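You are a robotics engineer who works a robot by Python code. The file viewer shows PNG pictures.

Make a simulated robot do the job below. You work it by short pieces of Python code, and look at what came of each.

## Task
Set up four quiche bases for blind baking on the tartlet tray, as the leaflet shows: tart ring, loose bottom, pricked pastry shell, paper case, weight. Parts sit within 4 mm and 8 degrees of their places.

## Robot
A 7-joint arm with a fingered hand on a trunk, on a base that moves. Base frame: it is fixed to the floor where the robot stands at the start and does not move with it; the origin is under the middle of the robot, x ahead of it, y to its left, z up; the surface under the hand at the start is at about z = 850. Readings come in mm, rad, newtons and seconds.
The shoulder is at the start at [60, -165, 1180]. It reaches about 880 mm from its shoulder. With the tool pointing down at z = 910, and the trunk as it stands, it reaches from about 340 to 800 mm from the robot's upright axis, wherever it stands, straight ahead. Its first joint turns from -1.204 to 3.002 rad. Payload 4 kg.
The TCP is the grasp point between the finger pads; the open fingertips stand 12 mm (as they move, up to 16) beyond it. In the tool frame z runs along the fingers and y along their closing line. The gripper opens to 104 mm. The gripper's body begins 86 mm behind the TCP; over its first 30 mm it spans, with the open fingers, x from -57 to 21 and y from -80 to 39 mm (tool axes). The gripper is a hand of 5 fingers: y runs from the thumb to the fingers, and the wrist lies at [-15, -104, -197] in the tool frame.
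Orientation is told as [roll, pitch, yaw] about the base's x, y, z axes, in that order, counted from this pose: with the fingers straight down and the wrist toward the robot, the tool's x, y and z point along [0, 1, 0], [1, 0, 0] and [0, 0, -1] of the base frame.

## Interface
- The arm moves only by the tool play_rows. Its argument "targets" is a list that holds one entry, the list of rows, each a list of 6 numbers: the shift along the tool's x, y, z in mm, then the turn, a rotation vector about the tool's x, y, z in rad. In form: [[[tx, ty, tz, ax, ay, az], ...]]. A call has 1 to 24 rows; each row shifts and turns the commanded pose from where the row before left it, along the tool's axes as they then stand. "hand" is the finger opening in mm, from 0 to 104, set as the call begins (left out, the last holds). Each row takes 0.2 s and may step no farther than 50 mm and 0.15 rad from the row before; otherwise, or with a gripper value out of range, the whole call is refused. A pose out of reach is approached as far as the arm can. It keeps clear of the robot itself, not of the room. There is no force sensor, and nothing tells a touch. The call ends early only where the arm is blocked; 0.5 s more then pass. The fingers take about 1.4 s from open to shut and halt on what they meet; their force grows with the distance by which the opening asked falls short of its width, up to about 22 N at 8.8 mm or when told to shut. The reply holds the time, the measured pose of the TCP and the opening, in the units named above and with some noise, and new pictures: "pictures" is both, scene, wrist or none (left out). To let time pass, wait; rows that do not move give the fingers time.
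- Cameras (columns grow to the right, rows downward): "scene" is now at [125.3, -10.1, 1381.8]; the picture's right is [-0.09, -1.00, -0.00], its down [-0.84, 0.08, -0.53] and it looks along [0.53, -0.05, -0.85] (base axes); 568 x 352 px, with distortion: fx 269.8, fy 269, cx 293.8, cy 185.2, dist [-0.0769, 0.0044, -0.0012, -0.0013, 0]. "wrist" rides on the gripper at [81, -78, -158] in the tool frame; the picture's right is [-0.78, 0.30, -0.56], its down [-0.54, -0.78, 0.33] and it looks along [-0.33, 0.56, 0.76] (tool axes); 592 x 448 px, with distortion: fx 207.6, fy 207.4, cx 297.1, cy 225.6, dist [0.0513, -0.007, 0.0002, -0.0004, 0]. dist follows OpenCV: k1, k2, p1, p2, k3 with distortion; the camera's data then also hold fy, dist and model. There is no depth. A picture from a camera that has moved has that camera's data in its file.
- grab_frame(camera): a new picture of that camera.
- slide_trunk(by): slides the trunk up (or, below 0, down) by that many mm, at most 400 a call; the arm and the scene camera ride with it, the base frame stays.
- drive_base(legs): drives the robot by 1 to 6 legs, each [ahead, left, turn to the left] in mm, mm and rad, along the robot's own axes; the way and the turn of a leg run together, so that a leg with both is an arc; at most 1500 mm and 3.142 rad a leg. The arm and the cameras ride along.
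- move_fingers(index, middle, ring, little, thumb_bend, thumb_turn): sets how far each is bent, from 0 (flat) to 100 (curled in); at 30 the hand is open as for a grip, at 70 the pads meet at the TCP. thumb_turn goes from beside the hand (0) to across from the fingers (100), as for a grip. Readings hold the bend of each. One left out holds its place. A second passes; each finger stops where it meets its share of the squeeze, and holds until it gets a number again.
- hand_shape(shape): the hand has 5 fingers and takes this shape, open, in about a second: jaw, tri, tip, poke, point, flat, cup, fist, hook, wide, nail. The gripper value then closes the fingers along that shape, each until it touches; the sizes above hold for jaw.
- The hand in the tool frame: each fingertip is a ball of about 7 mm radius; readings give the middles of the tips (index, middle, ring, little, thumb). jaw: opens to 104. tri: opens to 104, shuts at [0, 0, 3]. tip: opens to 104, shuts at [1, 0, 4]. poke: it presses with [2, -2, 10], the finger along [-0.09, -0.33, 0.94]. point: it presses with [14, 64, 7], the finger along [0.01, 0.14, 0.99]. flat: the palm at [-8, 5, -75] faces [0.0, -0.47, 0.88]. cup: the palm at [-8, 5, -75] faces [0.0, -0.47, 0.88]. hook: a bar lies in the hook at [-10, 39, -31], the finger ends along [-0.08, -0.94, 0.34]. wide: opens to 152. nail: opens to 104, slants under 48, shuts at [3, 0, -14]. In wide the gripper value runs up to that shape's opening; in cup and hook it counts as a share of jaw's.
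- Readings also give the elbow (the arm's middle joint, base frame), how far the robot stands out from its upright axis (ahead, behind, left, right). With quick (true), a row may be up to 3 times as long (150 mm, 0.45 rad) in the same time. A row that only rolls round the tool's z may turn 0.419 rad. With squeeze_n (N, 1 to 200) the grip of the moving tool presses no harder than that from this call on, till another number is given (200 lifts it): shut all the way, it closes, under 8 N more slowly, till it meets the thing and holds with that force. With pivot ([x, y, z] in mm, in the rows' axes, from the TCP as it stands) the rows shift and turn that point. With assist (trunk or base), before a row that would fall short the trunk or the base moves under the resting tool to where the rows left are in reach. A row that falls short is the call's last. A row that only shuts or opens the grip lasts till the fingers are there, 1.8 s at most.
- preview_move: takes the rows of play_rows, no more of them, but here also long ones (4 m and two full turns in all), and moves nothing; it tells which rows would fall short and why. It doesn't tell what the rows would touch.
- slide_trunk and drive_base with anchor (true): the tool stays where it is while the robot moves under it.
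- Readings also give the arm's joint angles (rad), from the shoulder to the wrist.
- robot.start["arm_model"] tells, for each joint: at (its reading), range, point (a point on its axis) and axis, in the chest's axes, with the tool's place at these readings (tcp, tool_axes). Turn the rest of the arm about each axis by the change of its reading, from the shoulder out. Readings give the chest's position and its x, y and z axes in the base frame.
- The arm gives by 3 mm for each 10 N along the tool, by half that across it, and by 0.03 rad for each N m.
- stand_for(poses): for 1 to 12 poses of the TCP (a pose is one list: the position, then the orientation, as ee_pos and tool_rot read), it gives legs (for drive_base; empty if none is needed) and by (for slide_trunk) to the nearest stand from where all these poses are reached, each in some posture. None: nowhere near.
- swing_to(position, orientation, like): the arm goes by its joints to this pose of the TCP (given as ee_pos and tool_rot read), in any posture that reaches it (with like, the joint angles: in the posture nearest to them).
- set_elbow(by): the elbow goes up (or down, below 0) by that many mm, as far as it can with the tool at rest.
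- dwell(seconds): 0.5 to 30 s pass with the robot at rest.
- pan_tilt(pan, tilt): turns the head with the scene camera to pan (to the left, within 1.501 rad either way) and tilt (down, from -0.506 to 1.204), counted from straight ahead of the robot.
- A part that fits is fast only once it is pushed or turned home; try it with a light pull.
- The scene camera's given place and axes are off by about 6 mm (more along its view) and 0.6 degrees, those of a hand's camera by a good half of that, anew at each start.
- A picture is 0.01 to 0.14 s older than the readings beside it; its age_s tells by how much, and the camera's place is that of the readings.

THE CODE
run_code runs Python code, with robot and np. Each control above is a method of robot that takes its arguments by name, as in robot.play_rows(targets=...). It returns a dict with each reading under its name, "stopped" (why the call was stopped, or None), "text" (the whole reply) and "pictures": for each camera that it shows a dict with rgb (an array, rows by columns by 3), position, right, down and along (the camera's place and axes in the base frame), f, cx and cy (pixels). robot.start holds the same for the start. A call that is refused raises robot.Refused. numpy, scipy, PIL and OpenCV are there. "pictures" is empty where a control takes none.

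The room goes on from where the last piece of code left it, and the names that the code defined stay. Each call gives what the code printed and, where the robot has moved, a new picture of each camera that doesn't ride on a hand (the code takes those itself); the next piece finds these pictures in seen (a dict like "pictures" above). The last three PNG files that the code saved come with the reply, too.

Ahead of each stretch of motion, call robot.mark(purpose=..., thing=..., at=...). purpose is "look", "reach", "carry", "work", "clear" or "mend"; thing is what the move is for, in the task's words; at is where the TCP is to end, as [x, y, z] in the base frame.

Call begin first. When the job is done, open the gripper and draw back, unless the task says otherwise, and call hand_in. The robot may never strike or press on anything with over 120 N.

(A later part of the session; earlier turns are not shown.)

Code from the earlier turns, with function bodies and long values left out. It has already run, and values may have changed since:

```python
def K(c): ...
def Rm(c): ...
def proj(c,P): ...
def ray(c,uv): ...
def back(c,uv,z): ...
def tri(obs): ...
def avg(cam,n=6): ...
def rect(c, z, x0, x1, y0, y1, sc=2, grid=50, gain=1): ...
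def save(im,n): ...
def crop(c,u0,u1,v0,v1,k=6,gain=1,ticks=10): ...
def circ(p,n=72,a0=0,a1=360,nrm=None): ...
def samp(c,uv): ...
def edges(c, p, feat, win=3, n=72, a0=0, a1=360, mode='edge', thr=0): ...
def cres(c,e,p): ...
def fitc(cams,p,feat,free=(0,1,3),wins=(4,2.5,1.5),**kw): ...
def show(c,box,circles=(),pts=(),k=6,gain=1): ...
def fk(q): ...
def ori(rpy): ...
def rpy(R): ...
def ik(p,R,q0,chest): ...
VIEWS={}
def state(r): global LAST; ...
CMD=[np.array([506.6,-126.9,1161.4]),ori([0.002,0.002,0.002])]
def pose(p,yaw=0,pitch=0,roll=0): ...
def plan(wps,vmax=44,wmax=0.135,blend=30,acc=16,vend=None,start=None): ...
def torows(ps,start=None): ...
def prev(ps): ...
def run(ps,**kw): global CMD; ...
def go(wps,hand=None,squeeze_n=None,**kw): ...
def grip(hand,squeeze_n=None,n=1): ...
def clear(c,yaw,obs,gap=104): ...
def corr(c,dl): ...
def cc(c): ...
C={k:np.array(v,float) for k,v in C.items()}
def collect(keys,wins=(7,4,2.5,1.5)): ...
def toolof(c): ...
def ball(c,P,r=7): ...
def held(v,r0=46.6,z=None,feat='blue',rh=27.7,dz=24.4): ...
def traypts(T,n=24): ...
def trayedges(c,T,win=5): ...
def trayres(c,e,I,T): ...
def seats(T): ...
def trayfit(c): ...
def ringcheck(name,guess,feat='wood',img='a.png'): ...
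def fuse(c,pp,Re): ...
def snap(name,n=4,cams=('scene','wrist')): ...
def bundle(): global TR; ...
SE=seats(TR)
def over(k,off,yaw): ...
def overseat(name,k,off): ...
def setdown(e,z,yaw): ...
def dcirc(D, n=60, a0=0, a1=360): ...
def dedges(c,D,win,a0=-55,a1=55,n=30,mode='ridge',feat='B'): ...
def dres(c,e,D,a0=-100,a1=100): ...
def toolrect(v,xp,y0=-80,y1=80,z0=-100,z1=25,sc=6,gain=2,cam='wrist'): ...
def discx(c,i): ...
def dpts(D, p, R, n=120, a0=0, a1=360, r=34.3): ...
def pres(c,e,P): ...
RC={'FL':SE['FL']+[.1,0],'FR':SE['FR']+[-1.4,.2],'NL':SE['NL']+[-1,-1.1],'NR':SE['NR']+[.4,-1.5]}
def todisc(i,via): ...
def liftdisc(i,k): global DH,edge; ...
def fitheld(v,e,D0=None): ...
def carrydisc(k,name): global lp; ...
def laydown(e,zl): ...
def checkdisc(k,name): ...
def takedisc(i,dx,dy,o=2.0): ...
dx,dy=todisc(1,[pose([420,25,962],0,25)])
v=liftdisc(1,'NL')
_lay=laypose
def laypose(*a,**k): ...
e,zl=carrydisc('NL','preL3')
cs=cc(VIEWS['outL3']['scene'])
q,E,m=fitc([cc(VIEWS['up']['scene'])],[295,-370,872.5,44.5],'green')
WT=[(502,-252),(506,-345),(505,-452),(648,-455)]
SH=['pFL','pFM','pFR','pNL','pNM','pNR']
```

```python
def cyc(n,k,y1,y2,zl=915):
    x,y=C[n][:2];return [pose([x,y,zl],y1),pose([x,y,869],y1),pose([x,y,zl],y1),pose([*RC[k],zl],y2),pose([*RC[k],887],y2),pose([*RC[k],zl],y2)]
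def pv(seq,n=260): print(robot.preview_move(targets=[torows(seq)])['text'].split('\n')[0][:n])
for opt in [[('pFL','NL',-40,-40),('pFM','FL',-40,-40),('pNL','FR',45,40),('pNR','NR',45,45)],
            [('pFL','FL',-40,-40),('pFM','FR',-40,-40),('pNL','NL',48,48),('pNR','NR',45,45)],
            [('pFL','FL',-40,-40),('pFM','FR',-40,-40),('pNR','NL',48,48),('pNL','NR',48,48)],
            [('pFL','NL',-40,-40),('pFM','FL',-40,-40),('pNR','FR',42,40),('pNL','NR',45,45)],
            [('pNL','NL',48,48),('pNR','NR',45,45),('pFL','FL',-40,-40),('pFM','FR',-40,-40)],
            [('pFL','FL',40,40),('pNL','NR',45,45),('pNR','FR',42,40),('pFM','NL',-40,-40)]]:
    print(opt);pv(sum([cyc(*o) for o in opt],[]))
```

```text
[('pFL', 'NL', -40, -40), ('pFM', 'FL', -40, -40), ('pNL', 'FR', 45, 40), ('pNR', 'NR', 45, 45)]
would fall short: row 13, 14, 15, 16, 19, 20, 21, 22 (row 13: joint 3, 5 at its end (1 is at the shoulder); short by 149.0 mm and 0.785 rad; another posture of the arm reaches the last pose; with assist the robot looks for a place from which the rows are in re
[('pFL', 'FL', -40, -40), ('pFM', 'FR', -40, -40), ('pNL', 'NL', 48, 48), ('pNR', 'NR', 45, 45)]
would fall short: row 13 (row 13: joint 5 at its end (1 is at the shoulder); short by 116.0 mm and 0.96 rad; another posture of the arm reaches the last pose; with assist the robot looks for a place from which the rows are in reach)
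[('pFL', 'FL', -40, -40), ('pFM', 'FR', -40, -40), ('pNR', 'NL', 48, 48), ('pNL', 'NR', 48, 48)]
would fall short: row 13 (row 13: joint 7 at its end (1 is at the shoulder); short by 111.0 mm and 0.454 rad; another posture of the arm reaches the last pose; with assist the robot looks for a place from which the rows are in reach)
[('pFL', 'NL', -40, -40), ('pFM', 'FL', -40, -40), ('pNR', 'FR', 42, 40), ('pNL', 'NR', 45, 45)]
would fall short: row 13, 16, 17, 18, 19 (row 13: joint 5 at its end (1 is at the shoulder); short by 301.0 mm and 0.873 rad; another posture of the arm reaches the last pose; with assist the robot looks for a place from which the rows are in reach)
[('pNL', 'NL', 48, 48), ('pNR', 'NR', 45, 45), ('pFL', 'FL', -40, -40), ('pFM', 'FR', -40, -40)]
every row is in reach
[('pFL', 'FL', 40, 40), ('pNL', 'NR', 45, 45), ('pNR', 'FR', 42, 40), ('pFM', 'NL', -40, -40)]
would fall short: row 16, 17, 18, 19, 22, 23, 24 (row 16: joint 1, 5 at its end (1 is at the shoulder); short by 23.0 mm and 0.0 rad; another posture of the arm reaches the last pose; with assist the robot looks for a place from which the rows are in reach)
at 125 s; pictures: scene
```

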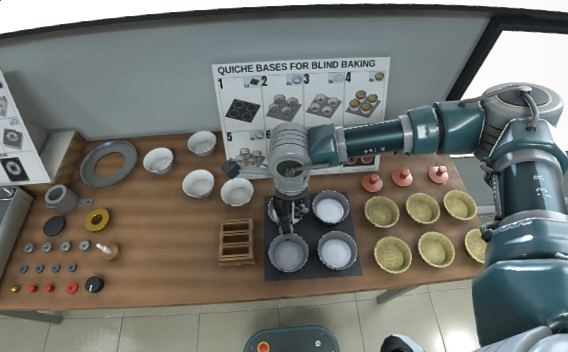

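```python
def must(ps):
    t=robot.preview_move(targets=[torows(ps[:24])])['text'].split('\n')[0];print(len(ps),t[:220]);assert t.startswith('every row')
def rimcheck(name,guess,feat,img='a.png',free=(0,1,2),wins=(5,3,1.5),**kw):
    v=snap(name,3);p,R,c=held(v)
    q,E,m=fitc([c],guess,feat,free=free,wins=wins,**kw);off=R.T@(q[:3]-p)
    print('rim',q.round(1),m.round(2),'in tool',off.round(1))
    save(show(c,(200,390,180,370),[q],E,k=4,gain=1.3),img);return off
ZS=868
x,y=C['pNL'][:2]+[-.3,-.6]
ps=plan([pose([355,-110,930],22,18),pose([x+15,y+20,922],46),pose([x,y,912],48),pose([x,y,ZS],48)],blend=22,vend=6)
must(ps)
robot.mark(purpose='reach',thing='pricked pastry shell',at=[x,y,ZS])
run(ps,hand=104,squeeze_n=200)
off=rimcheck('atP0',C['pNL'],'green')
```

```text
14 every row is in reach
t 130.0 pos [ 290.9 -254.8  869.1] rpy [-0.1  0.1 47.8] gap 102.7 q [ 0.01  1.64 -0.93  2.24 -2.34  0.2  -2.97] elbow [  74. -505. 1289.] stopped None
   err [-2.2  1.5  1.1] [-0.12 -0.05 -0.16]
rim [ 294.2 -255.6  871.    44.5] 0.3 in tool [-3.1  1.1 -2.1]
at 130 s; pictures: scene, a.png
```

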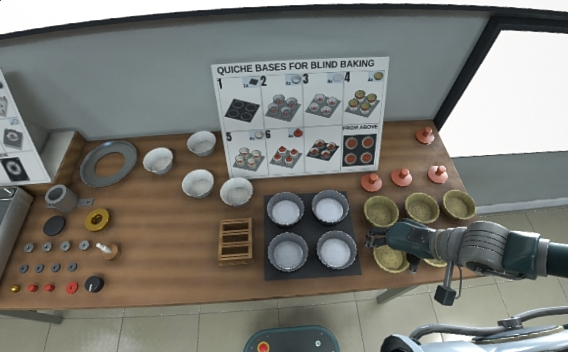

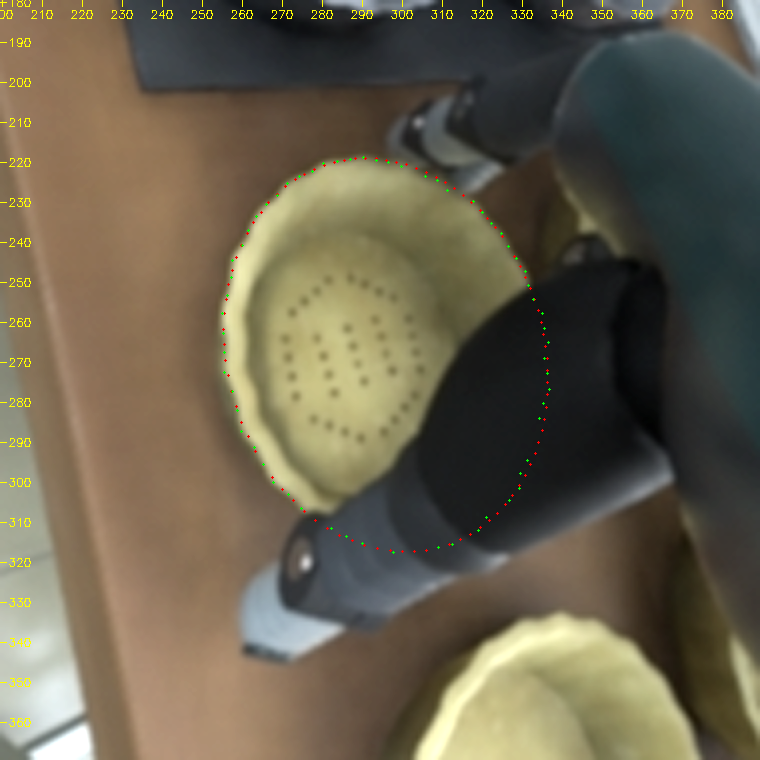

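```python
def closeon(off,zrim,sq=6,k=.8,n=3):
    d_=CMD[1]@np.r_[off[:2]*k-[-.5,.5],0];p=CMD[0]+d_;p[2]+=np.clip(-(off[2]-zrim)*.7,-2.5,1)
    r=run([(p,CMD[1])]*n,hand=0,squeeze_n=sq);print('   tips',r['fingertips']);return r
r=closeon(off,-4.5)
off=rimcheck('gP0',C['pNL'],'green')
```

```text
t 131.1 pos [ 290.8 -257.3  867.8] rpy [-0.1  0.1 47.8] gap 90.3 q [ 0.01  1.64 -0.93  2.23 -2.33  0.2  -2.98] elbow [  74. -505. 1289.] stopped None
   err [-4.   0.1  1.5] [-0.12 -0.05 -0.16]
   tips [[8.1, 52.2, 5.1], [-9.7, 43.3, 4.8], [-24.9, -7.6, -55.4], [-36.0, -9.0, -62.1], [0.2, -55.4, 3.5]]
rim [ 291.8 -259.4  871.1   44.5] 0.37 in tool [-3.2 -1.5 -3.8]
at 131 s; pictures: scene, a.png
```

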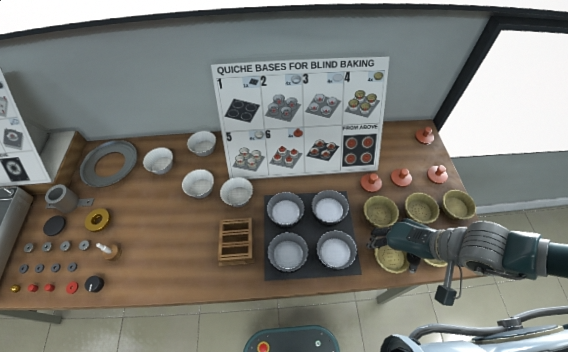

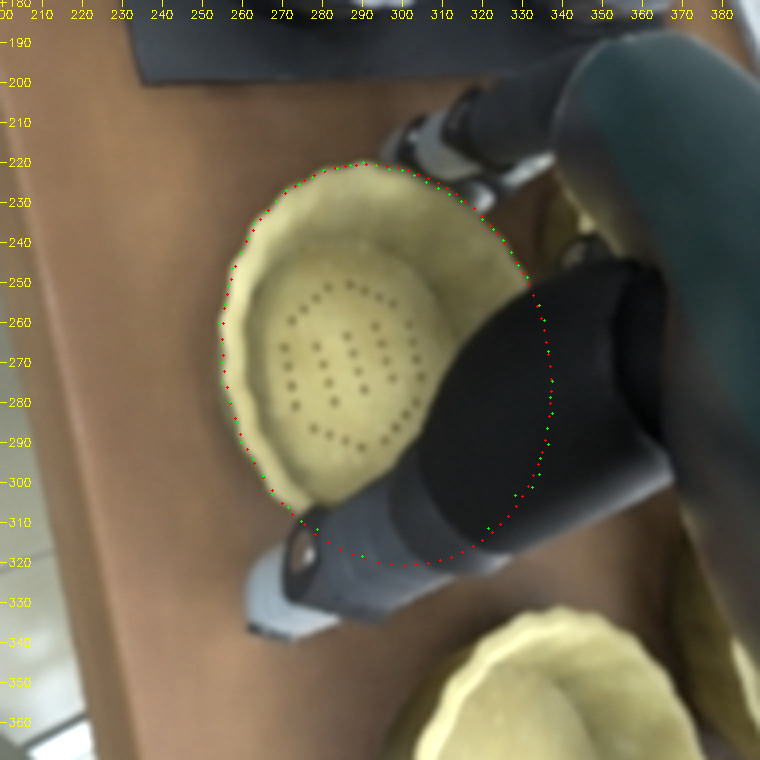

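```python
r=robot.dwell(seconds=1.0);state(r);print(r['fingertips'],r['bend'])
off=rimcheck('gP0b',C['pNL'],'green')
```

```text
t 132.1 pos [ 291.3 -256.9  867.7] rpy [-0.1  0.1 47.8] gap 87.9 q [ 0.01  1.64 -0.93  2.23 -2.33  0.2  -2.98] elbow [  74. -505. 1289.] stopped None
[[8.1, 52.2, 5.1], [-8.2, 41.5, 3.6], [-25.6, -7.2, -60.9], [-36.2, -7.9, -66.4], [0.5, -53.3, 3.7]] [34.0, 43.0, 99.0, 100.0, 35.0, 98.0]
rim [ 293.5 -258.   869.9   44.5] 0.28 in tool [-3.5  0.1 -2.8]
at 132 s; pictures: scene, a.png
```

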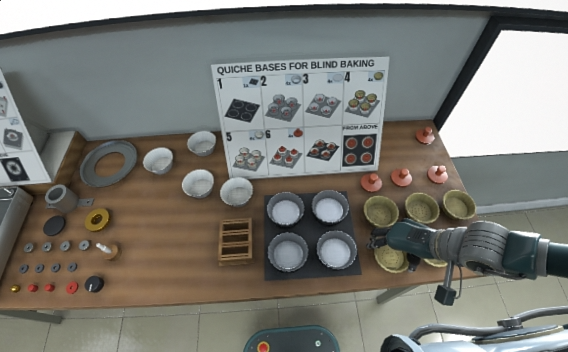

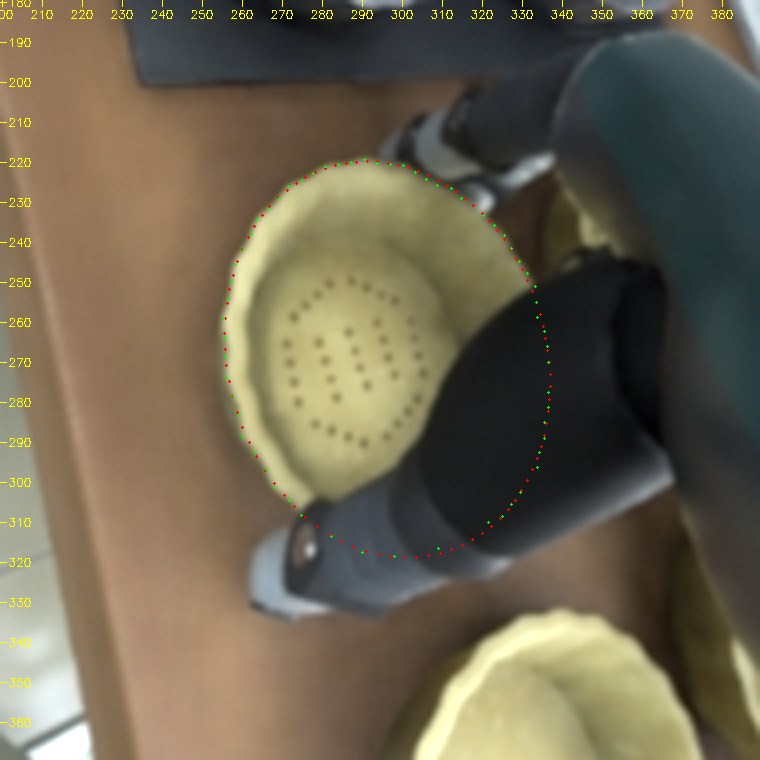

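```python
robot.mark(purpose='carry',thing='pricked pastry shell',at=[*RC['NL'],886])
p0=CMD[0].copy()
r=go([pose([p0[0],p0[1],885],48)],vmax=8,acc=3,vend=8);print(r['fingertips'])
v=snap('liftP0',3);p,R,c=held(v)
off=rimcheck('liftP0',np.r_[p+R@off,44.5],'green')
```

```text
t 133.4 pos [ 295.1 -256.2  885.1] rpy [-0.1  0.1 47.8] gap 87.8 q [-0.09  1.71 -0.81  2.28 -2.32  0.18 -2.94] elbow [  75. -503. 1310.] stopped None
   err [0.3 1.2 0.1] [-0.12 -0.05 -0.16]
[[8.3, 50.9, 4.6], [-9.1, 42.8, 3.6], [-24.4, -5.4, -66.5], [-37.0, -5.0, -71.0], [-0.1, -51.7, 3.4]]
rim [ 297.4 -257.5  887.5   44.5] 0.27 in tool [-3.7  1.3 -1.9]
at 133 s; pictures: scene, a.png
```

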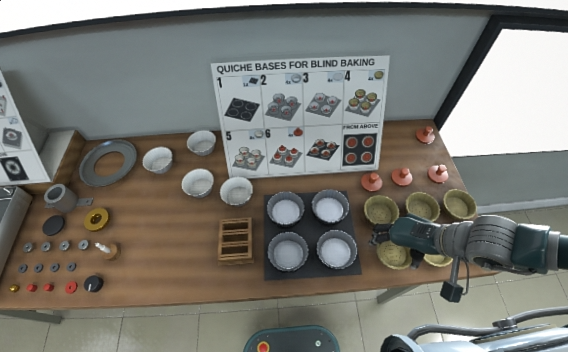

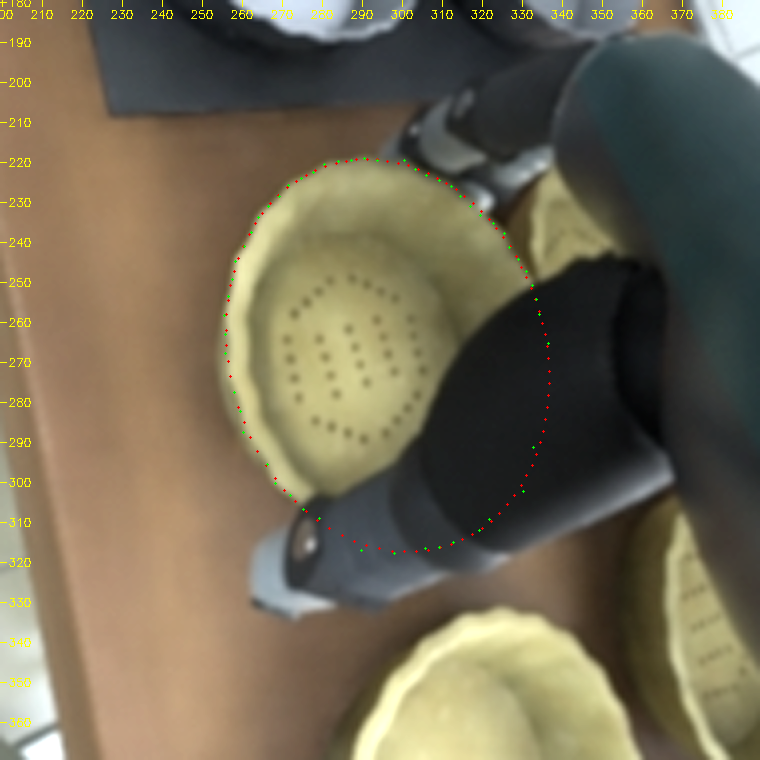

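```python
def overR(k,off,yaw):
    R=ori([0,0,np.radians(yaw)]);return RC[k]-(R@np.r_[off[:2],0])[:2]
def overcheck(name,k,off,r0,feat,a0=30,a1=250):
    v=snap(name,3);p,R,c=held(v);yaw=np.degrees(rpy(R)[2])
    q,E,m=fitc([c],np.r_[p+R@off,r0],feat,free=(0,1),wins=(4,2.5,1.5),a0=yaw-20,a1=yaw+160);sh,n=trayfit(c)
    e1=q[:2]-RC[k]-sh;print('held rim',q.round(1),m.round(2),(R.T@(q[:3]-p)).round(1),'tray',sh.round(1),n,'off wrist',e1.round(1))
    cs=cc(v['scene']);q3,E3,m=fitc([cs],q,feat,free=(0,1),wins=(2,1.5));e2=q3[:2]-RC[k];print('scene',q3.round(1),m.round(2),'off scene',e2.round(1))
    save(show(c,(180,400,170,370),[q,[*(RC[k]+sh),874.6,46.4]],k=4,gain=1.3),'a.png')
    u,w_=proj(cs,q[:3])[0].astype(int);save(show(cs,(u-40,u+40,w_-35,w_+40),[q3,[*RC[k],874.6,46.4]],k=9,gain=1.2),'b.png')
    return e1,e2
sx,sy=overR('NL',off,48)
ps=plan([pose([p0[0]+3,p0[1],912],48),pose([318,-135,913],48),pose([sx,sy-10,913],48),pose([sx,sy,898],48)],blend=16,vmax=36,acc=10,vend=8)
must(ps);run(ps)
e1,e2=overcheck('preP0','NL',off,44.5,'green')
```

```text
11 every row is in reach
t 136.6 pos [313.  -11.3 897.6] rpy [-0.1  0.1 47.8] gap 86.8 q [ 0.26  0.76 -0.98  2.41 -2.74  1.22 -2.73] elbow [ 137. -387. 1036.] stopped None
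   err [-0.3  1.3 -0.4] [-0.12 -0.05 -0.16]
held rim [316.1 -12.5 899.6  44.5] 0.26 [-3.9  1.2 -1.9] tray [-0.7 -0.4] [0, 6, 19, 7] off wrist [-0.1  2. ]
scene [315.1 -12.9 899.6  44.5] 0.25 off scene [-1.8  1.2]
at 137 s; pictures: scene, a.png, b.png
```

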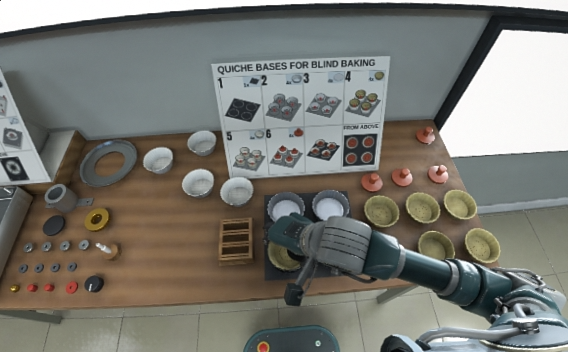

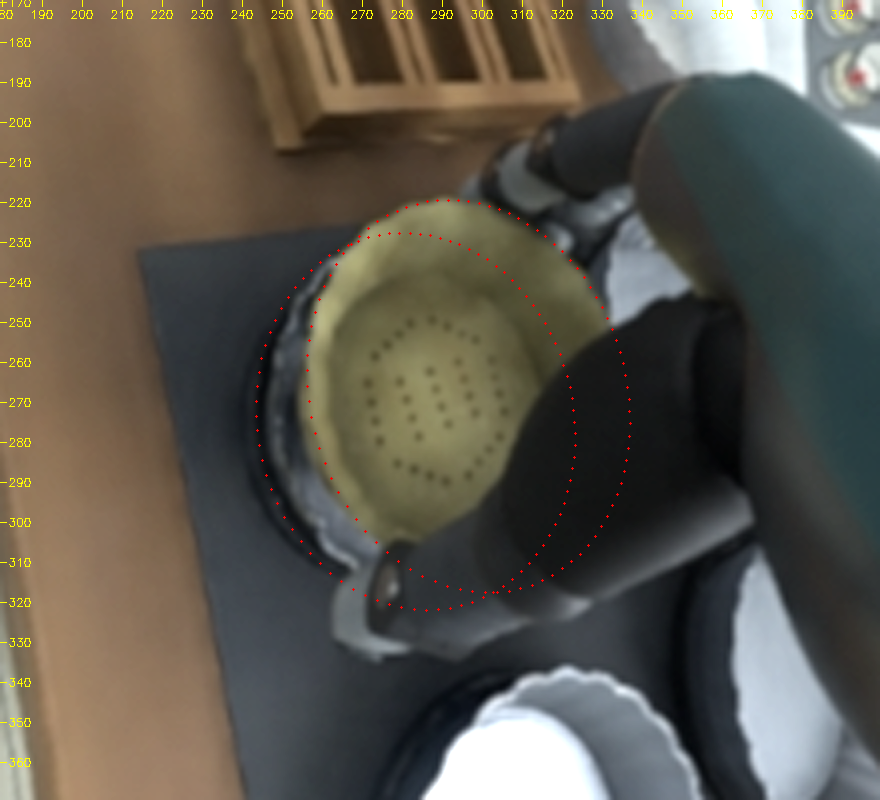

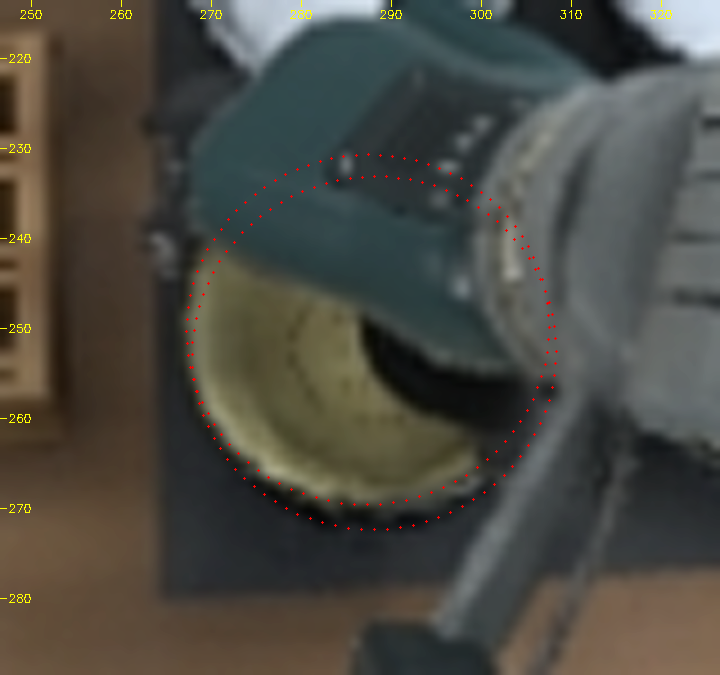

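```python
res=[]
for n in ['atP0','liftP0']:
    cs=cc(VIEWS[n]['scene']);print(n,'tray',trayfit(cs))
    for k in RC:
        q,E,m=fitc([cs],[*RC[k],874.6,46.6],'lum',wins=(2.5,1.5));q2,E,m2=fitc([cs],[*RC[k],852.7,34.7],'lum',wins=(2.5,1.5))
        print(k,'rim',(q[:2]-SE[k]).round(1),q[3].round(1),m.round(2),'disc',(q2[:2]-SE[k]).round(1),q2[3].round(1),m2.round(2),'old',(RC[k]-SE[k]).round(1))
        if n=='atP0':res+=[q,q2]
save(show(cc(VIEWS['atP0']['scene']),(255,370,180,285),res,k=10,gain=1.3),'a.png')
p,R,c=held(VIEWS['preP0']);save(rect(c,874.6,230,400,-100,70,6,grid=10,gain=1.6),'b.png')
```

```text
atP0 tray (array([0.20350669, 0.05426305]), [24, 24, 24, 24])
FL rim [ 2.4 -0.4] 46.8 0.13 disc [ 0.3 -0.4] 35.2 0.14 old [0.1 0. ]
FR rim [ 1.8 -1. ] 46.9 0.17 disc [-0.1 -0.5] 35.1 0.2 old [-1.4  0.2]
NL rim [ 2.4 -1.2] 46.8 0.15 disc [ 1.  -1.4] 34.5 0.15 old [-1.  -1.1]
NR rim [ 0.4 -1.6] 46.9 0.16 disc [-0.6 -1.6] 34.8 0.18 old [ 0.4 -1.5]
liftP0 tray (array([0.2084032 , 0.02527052]), [24, 24, 24, 24])
FL rim [ 2.4 -0.4] 46.6 0.11 disc [ 0.3 -0.5] 35.0 0.1 old [0.1 0. ]
FR rim [ 1.8 -1.1] 46.8 0.15 disc [-0.2 -0.4] 35.2 0.2 old [-1.4  0.2]
NL rim [ 2.4 -1.2] 46.8 0.17 disc [ 0.9 -1.4] 34.6 0.15 old [-1.  -1.1]
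NR rim [ 0.5 -1.6] 47.0 0.14 disc [-0.6 -1.7] 34.9 0.15 old [ 0.4 -1.5]
at 137 s; pictures: a.png, b.png
```

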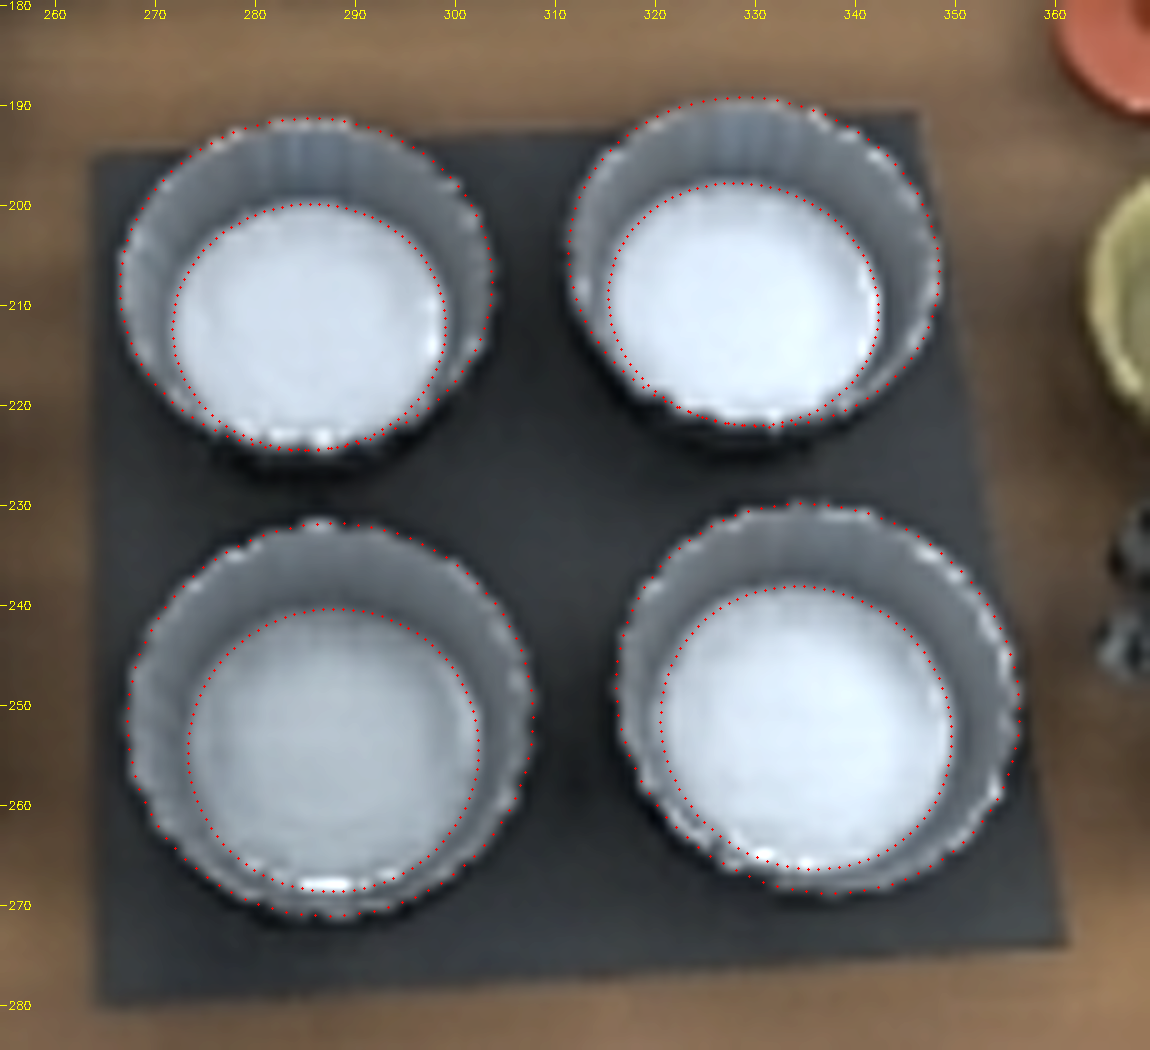

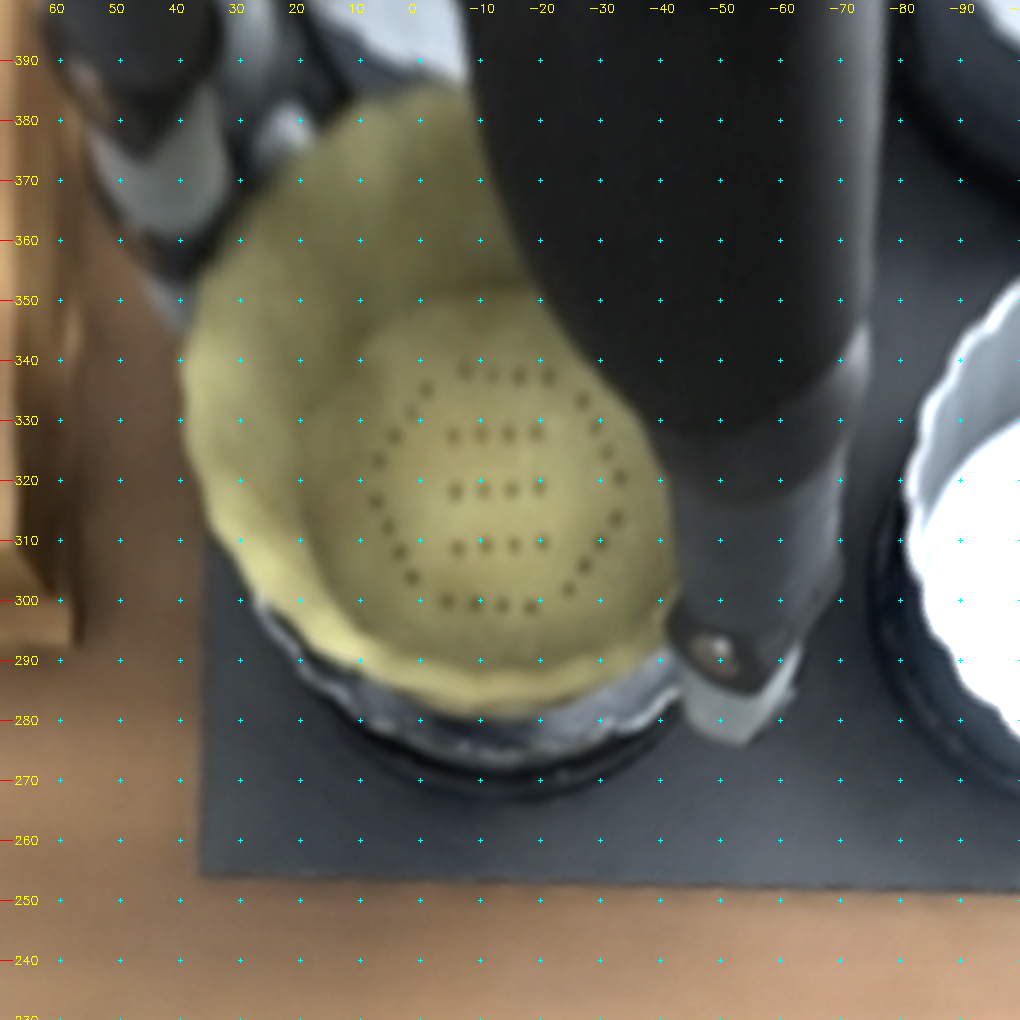

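```python
def tied(c):
    sh,n=trayfit(c);o=dict(c);o['position']=c['position']-np.r_[sh,0];return o,sh,n
cs=cc(VIEWS['atP0']['scene'])
for k,ns in {'NR':['outL0','outL3'],'FR':['outL1'],'FL':['outL2'],'NL':['outL3']}.items():
    ws=[]
    for n in ns[:1]:
        o,sh,nn=tied(cc(VIEWS[n]['wrist']));ws.append(o);print(n,sh.round(1),nn)
    q,E,m=fitc([cs]+ws,[*RC[k],874.6,46.6],'lum',free=(0,1,2,3),wins=(3,2,1.5));print(k,'rim',(q[:2]-SE[k]).round(1),q[2:].round(1),m.round(2))
    q2,E,m=fitc([cs]+ws,[*RC[k],852.7,34.7],'lum',free=(0,1,2,3),wins=(3,2,1.5));print(k,'disc',(q2[:2]-SE[k]).round(1),q2[2:].round(1),m.round(2))
cs0=cc(VIEWS['liftD0']['scene'])
for k in ['NL','NR','FR']:
    q,E,m=fitc([cs0],[*RC[k],874.6,46.6],'lum',wins=(2.5,1.5));print('before discs',k,(q[:2]-SE[k]).round(1),q[3].round(1))
```

```text
outL0 [-2.3 -0.5] [24, 24, 19, 12]
NR rim [ 0.1 -1.5] [875.4  46.7] 0.21
NR disc [-0.3 -2.5] [851.2  34.3] 0.33
outL1 [-2.7 -0.6] [19, 24, 9, 13]
FR rim [ 1.4 -0.9] [875.3  46.7] 0.21
FR disc [-0.  -1.3] [852.1  34.2] 0.36
outL2 [-2.6 -1.1] [8, 24, 9, 6]
FL rim [ 2.  -0.6] [875.6  46.7] 0.22
FL disc [ 1.  -0.9] [851.5  34.4] 0.31
outL3 [-1.6 -0.7] [24, 24, 22, 1]
NL rim [ 2.  -1.3] [875.6  46.6] 0.2
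NL disc [ 1.2 -1.3] [851.5  34.3] 0.29
before discs NL [-0.3 -1.3] 46.9
before discs NR [ 0.9 -1.9] 47.0
before discs FR [-1.5 -0.6] 46.7
at 137 s; pictures: none, as the robot has not moved
```

```python
RC={'FL':SE['FL']+[1.4,-.5],'FR':SE['FR']+[.9,-.8],'NL':SE['NL']+[1.4,-1.1],'NR':SE['NR']+[0,-1.4]}
def lower(e,z):
    p=CMD[0].copy();p[:2]-=e;p[2]=z;m=p.copy();m[2]=(CMD[0][2]+z)/2
    go([(m,CMD[1]),(p,CMD[1])],vmax=8,acc=6,vend=3,blend=0);return p
p_=lower(np.array([-1.6,1.6]),886.5)
off=rimcheck('lowP0',np.r_[RC['NL'],889,44.5],'green',img='b.png')
robot.mark(purpose='clear',thing='pricked pastry shell',at=[p_[0],p_[1],912])
grip(102,squeeze_n=200)
off=rimcheck('relP0',np.r_[RC['NL'],879,44.5],'green');print(RC['NL'],trayfit(cc(VIEWS['relP0']['wrist'])))
```

```text
t 137.5 pos [314.8 -13.6 887.3] rpy [-0.1 -0.1 47.8] gap 86.6 q [ 0.24  0.78 -0.99  2.38 -2.76  1.18 -2.74] elbow [ 132. -392. 1034.] stopped None
   err [-0.1  0.6  0.8] [-0.03 -0.12 -0.16]
rim [318.7 -14.7 887.8  44.5] 0.58 in tool [-4.3  2.4 -0.4]
t 142.7 pos [311.  -13.6 889.1] rpy [-0.1 -0.2 47.8] gap 96.4 q [ 0.24  0.78 -0.99  2.39 -2.77  1.18 -2.74] elbow [ 131. -392. 1034.] stopped None
   err [-3.9  0.6  2.6] [ 0.05 -0.2  -0.22]
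   tips [[8.9, 59.1, 2.9], [-8.7, 56.0, 4.2], [-25.0, -7.3, -55.8], [-36.5, -8.7, -61.4], [0.4, -58.9, 1.2]] bend [30.0, 33.0, 95.0, 96.0, 35.0, 97.0]
rim [324.9 -13.6 872.1  44.5] 0.61 in tool [-10.2   9.4  17.2]
[319.29177539 -14.13153819] (array([2.44539389, 3.57637853]), [0, 7, 20, 6])
at 143 s; pictures: scene, b.png, a.png
```

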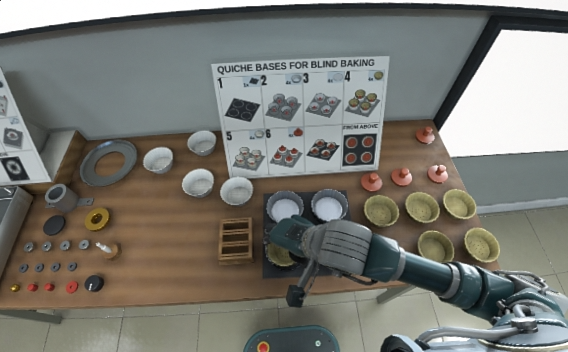

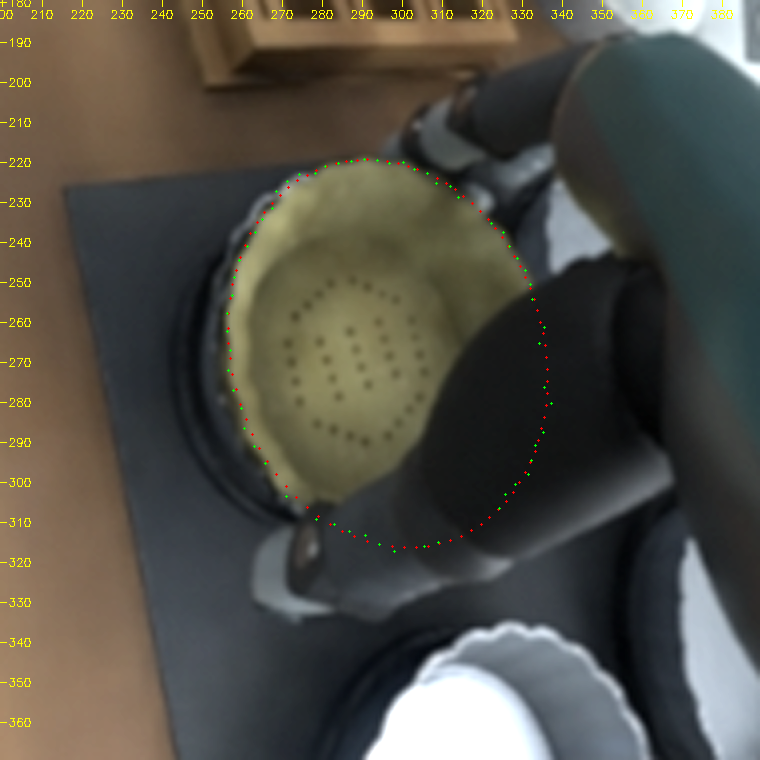

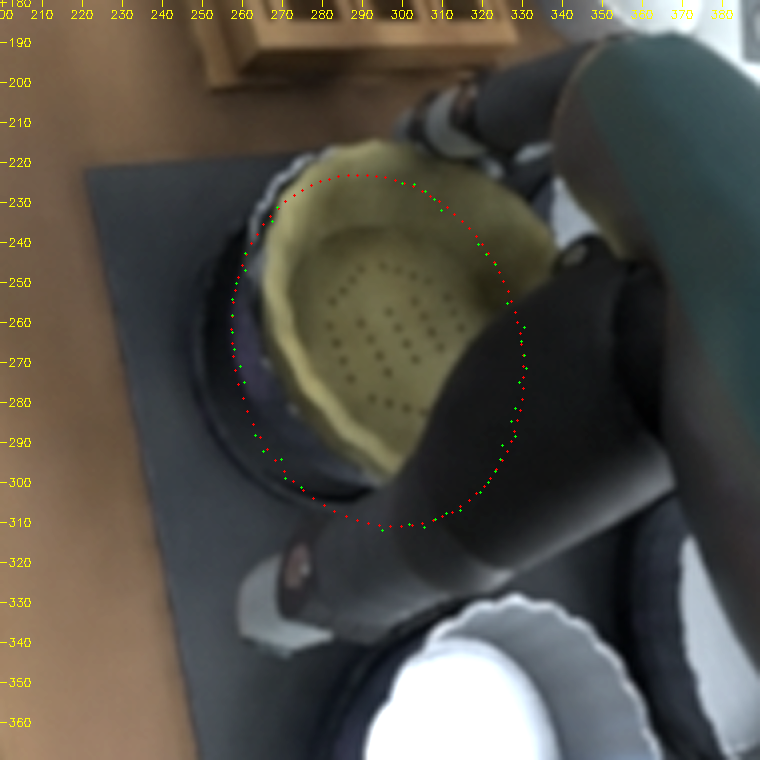

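```python
v=snap('mish',6);p,R,c=held(v);cs=cc(v['scene'])
tips=[p+R@np.array(t) for t in LAST['fingertips']]
print(np.round(tips,1),trayfit(cs))
save(show(c,(240,370,190,320),[],k=9,gain=1.9),'a.png')
save(show(cs,(250,370,180,290),[],k=9,gain=1.6),'b.png')
save(show(cc(VIEWS['lowP0']['wrist']),(240,370,190,320),[],k=9,gain=1.9),'c.png')
```

```text
[[344.   36.1 886.6]
 [355.   22.  885.3]
 [324.4 -36.  945.1]
 [332.  -44.8 950.7]
 [271.2 -57.2 887.8]] (array([2.92369227, 2.46833345]), [24, 21, 18, 10])
at 143 s; pictures: a.png, b.png, c.png
```

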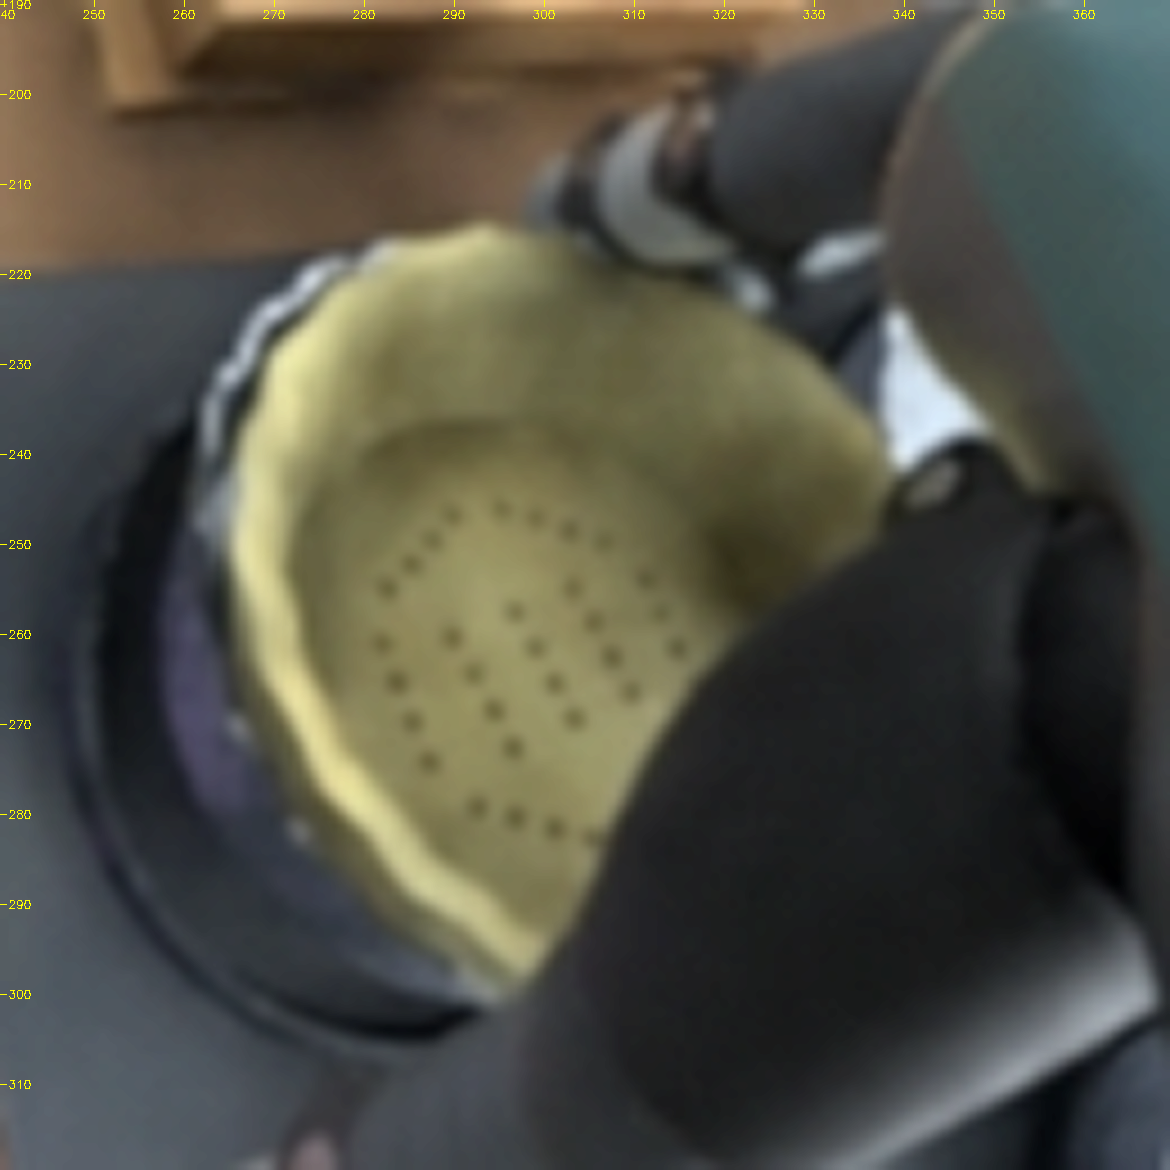

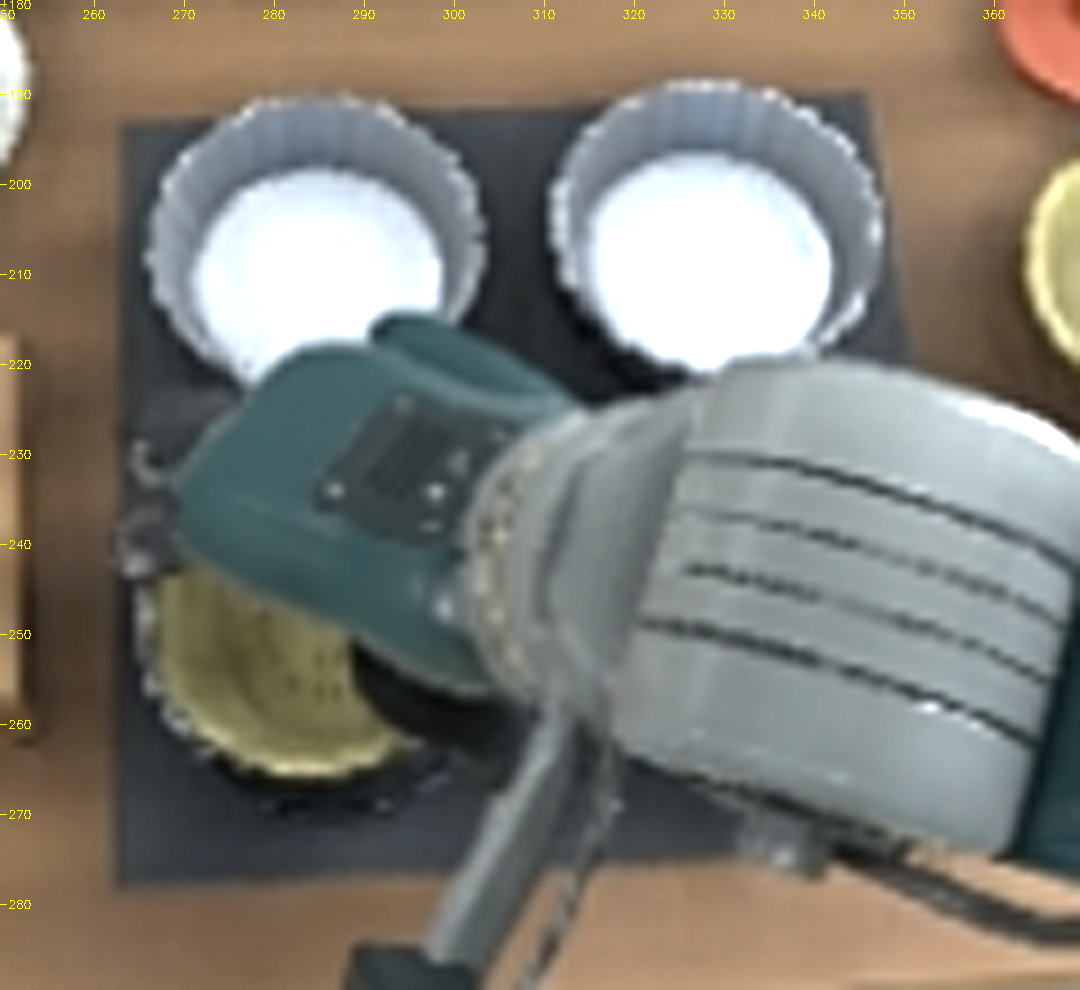

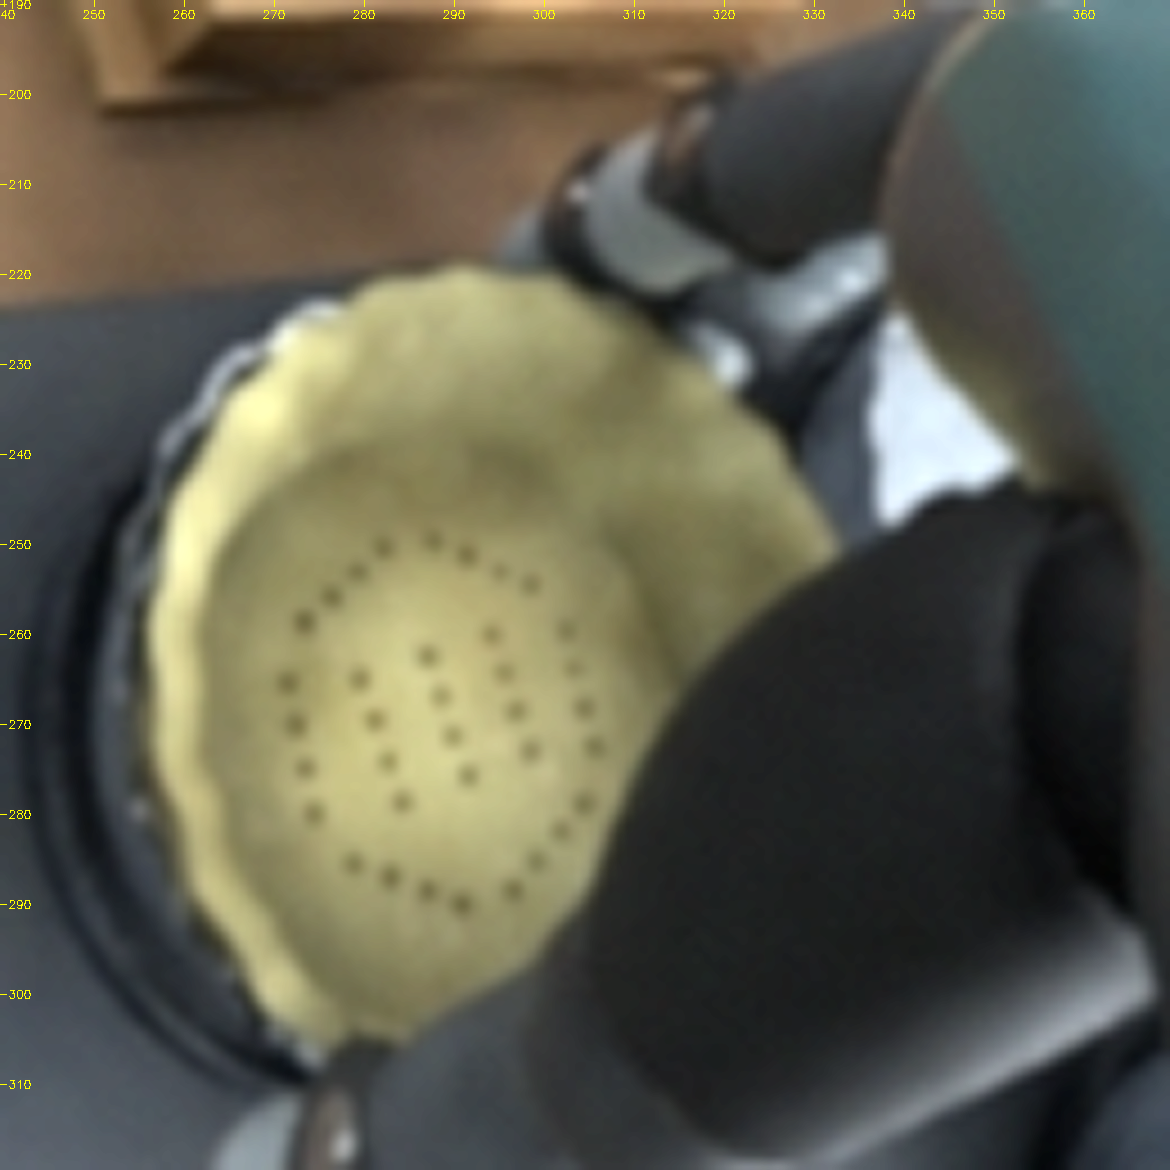

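```python
u=CMD[1][:,1];p0=CMD[0].copy()
robot.mark(purpose='mend',thing='tart ring',at=list(p0-u*8+[0,0,14]))
r=go([(p0-u*7+[0,0,4],CMD[1]),(p0-u*8+[0,0,14],CMD[1])],vmax=4,acc=2.5,vend=4,blend=0);print(r['fingertips'],r['bend'])
v=snap('mish2',4);p,R,c=held(v);cs=cc(v['scene'])
print(trayfit(cs))
save(show(c,(230,370,190,330),[],k=8,gain=1.9),'a.png')
save(show(cs,(250,370,180,290),[],k=9,gain=1.6),'b.png')
```

```text
t 144.2 pos [308.  -20.3 899.5] rpy [-0.1  0.  47.9] gap 95.7 q [ 0.25  0.8  -0.97  2.43 -2.74  1.2  -2.73] elbow [ 132. -398. 1043.] stopped None
   err [-1.6 -0.1 -1. ] [-0.08 -0.09 -0.1 ]
[[7.9, 54.1, 4.3], [-8.5, 57.7, 4.0], [-25.0, -7.3, -55.8], [-36.5, -8.7, -61.4], [0.7, -58.8, 2.2]] [33.0, 31.0, 95.0, 96.0, 35.0, 97.0]
(array([3.10767123, 2.59440615]), [24, 24, 19, 9])
at 146 s; pictures: scene, a.png, b.png
```

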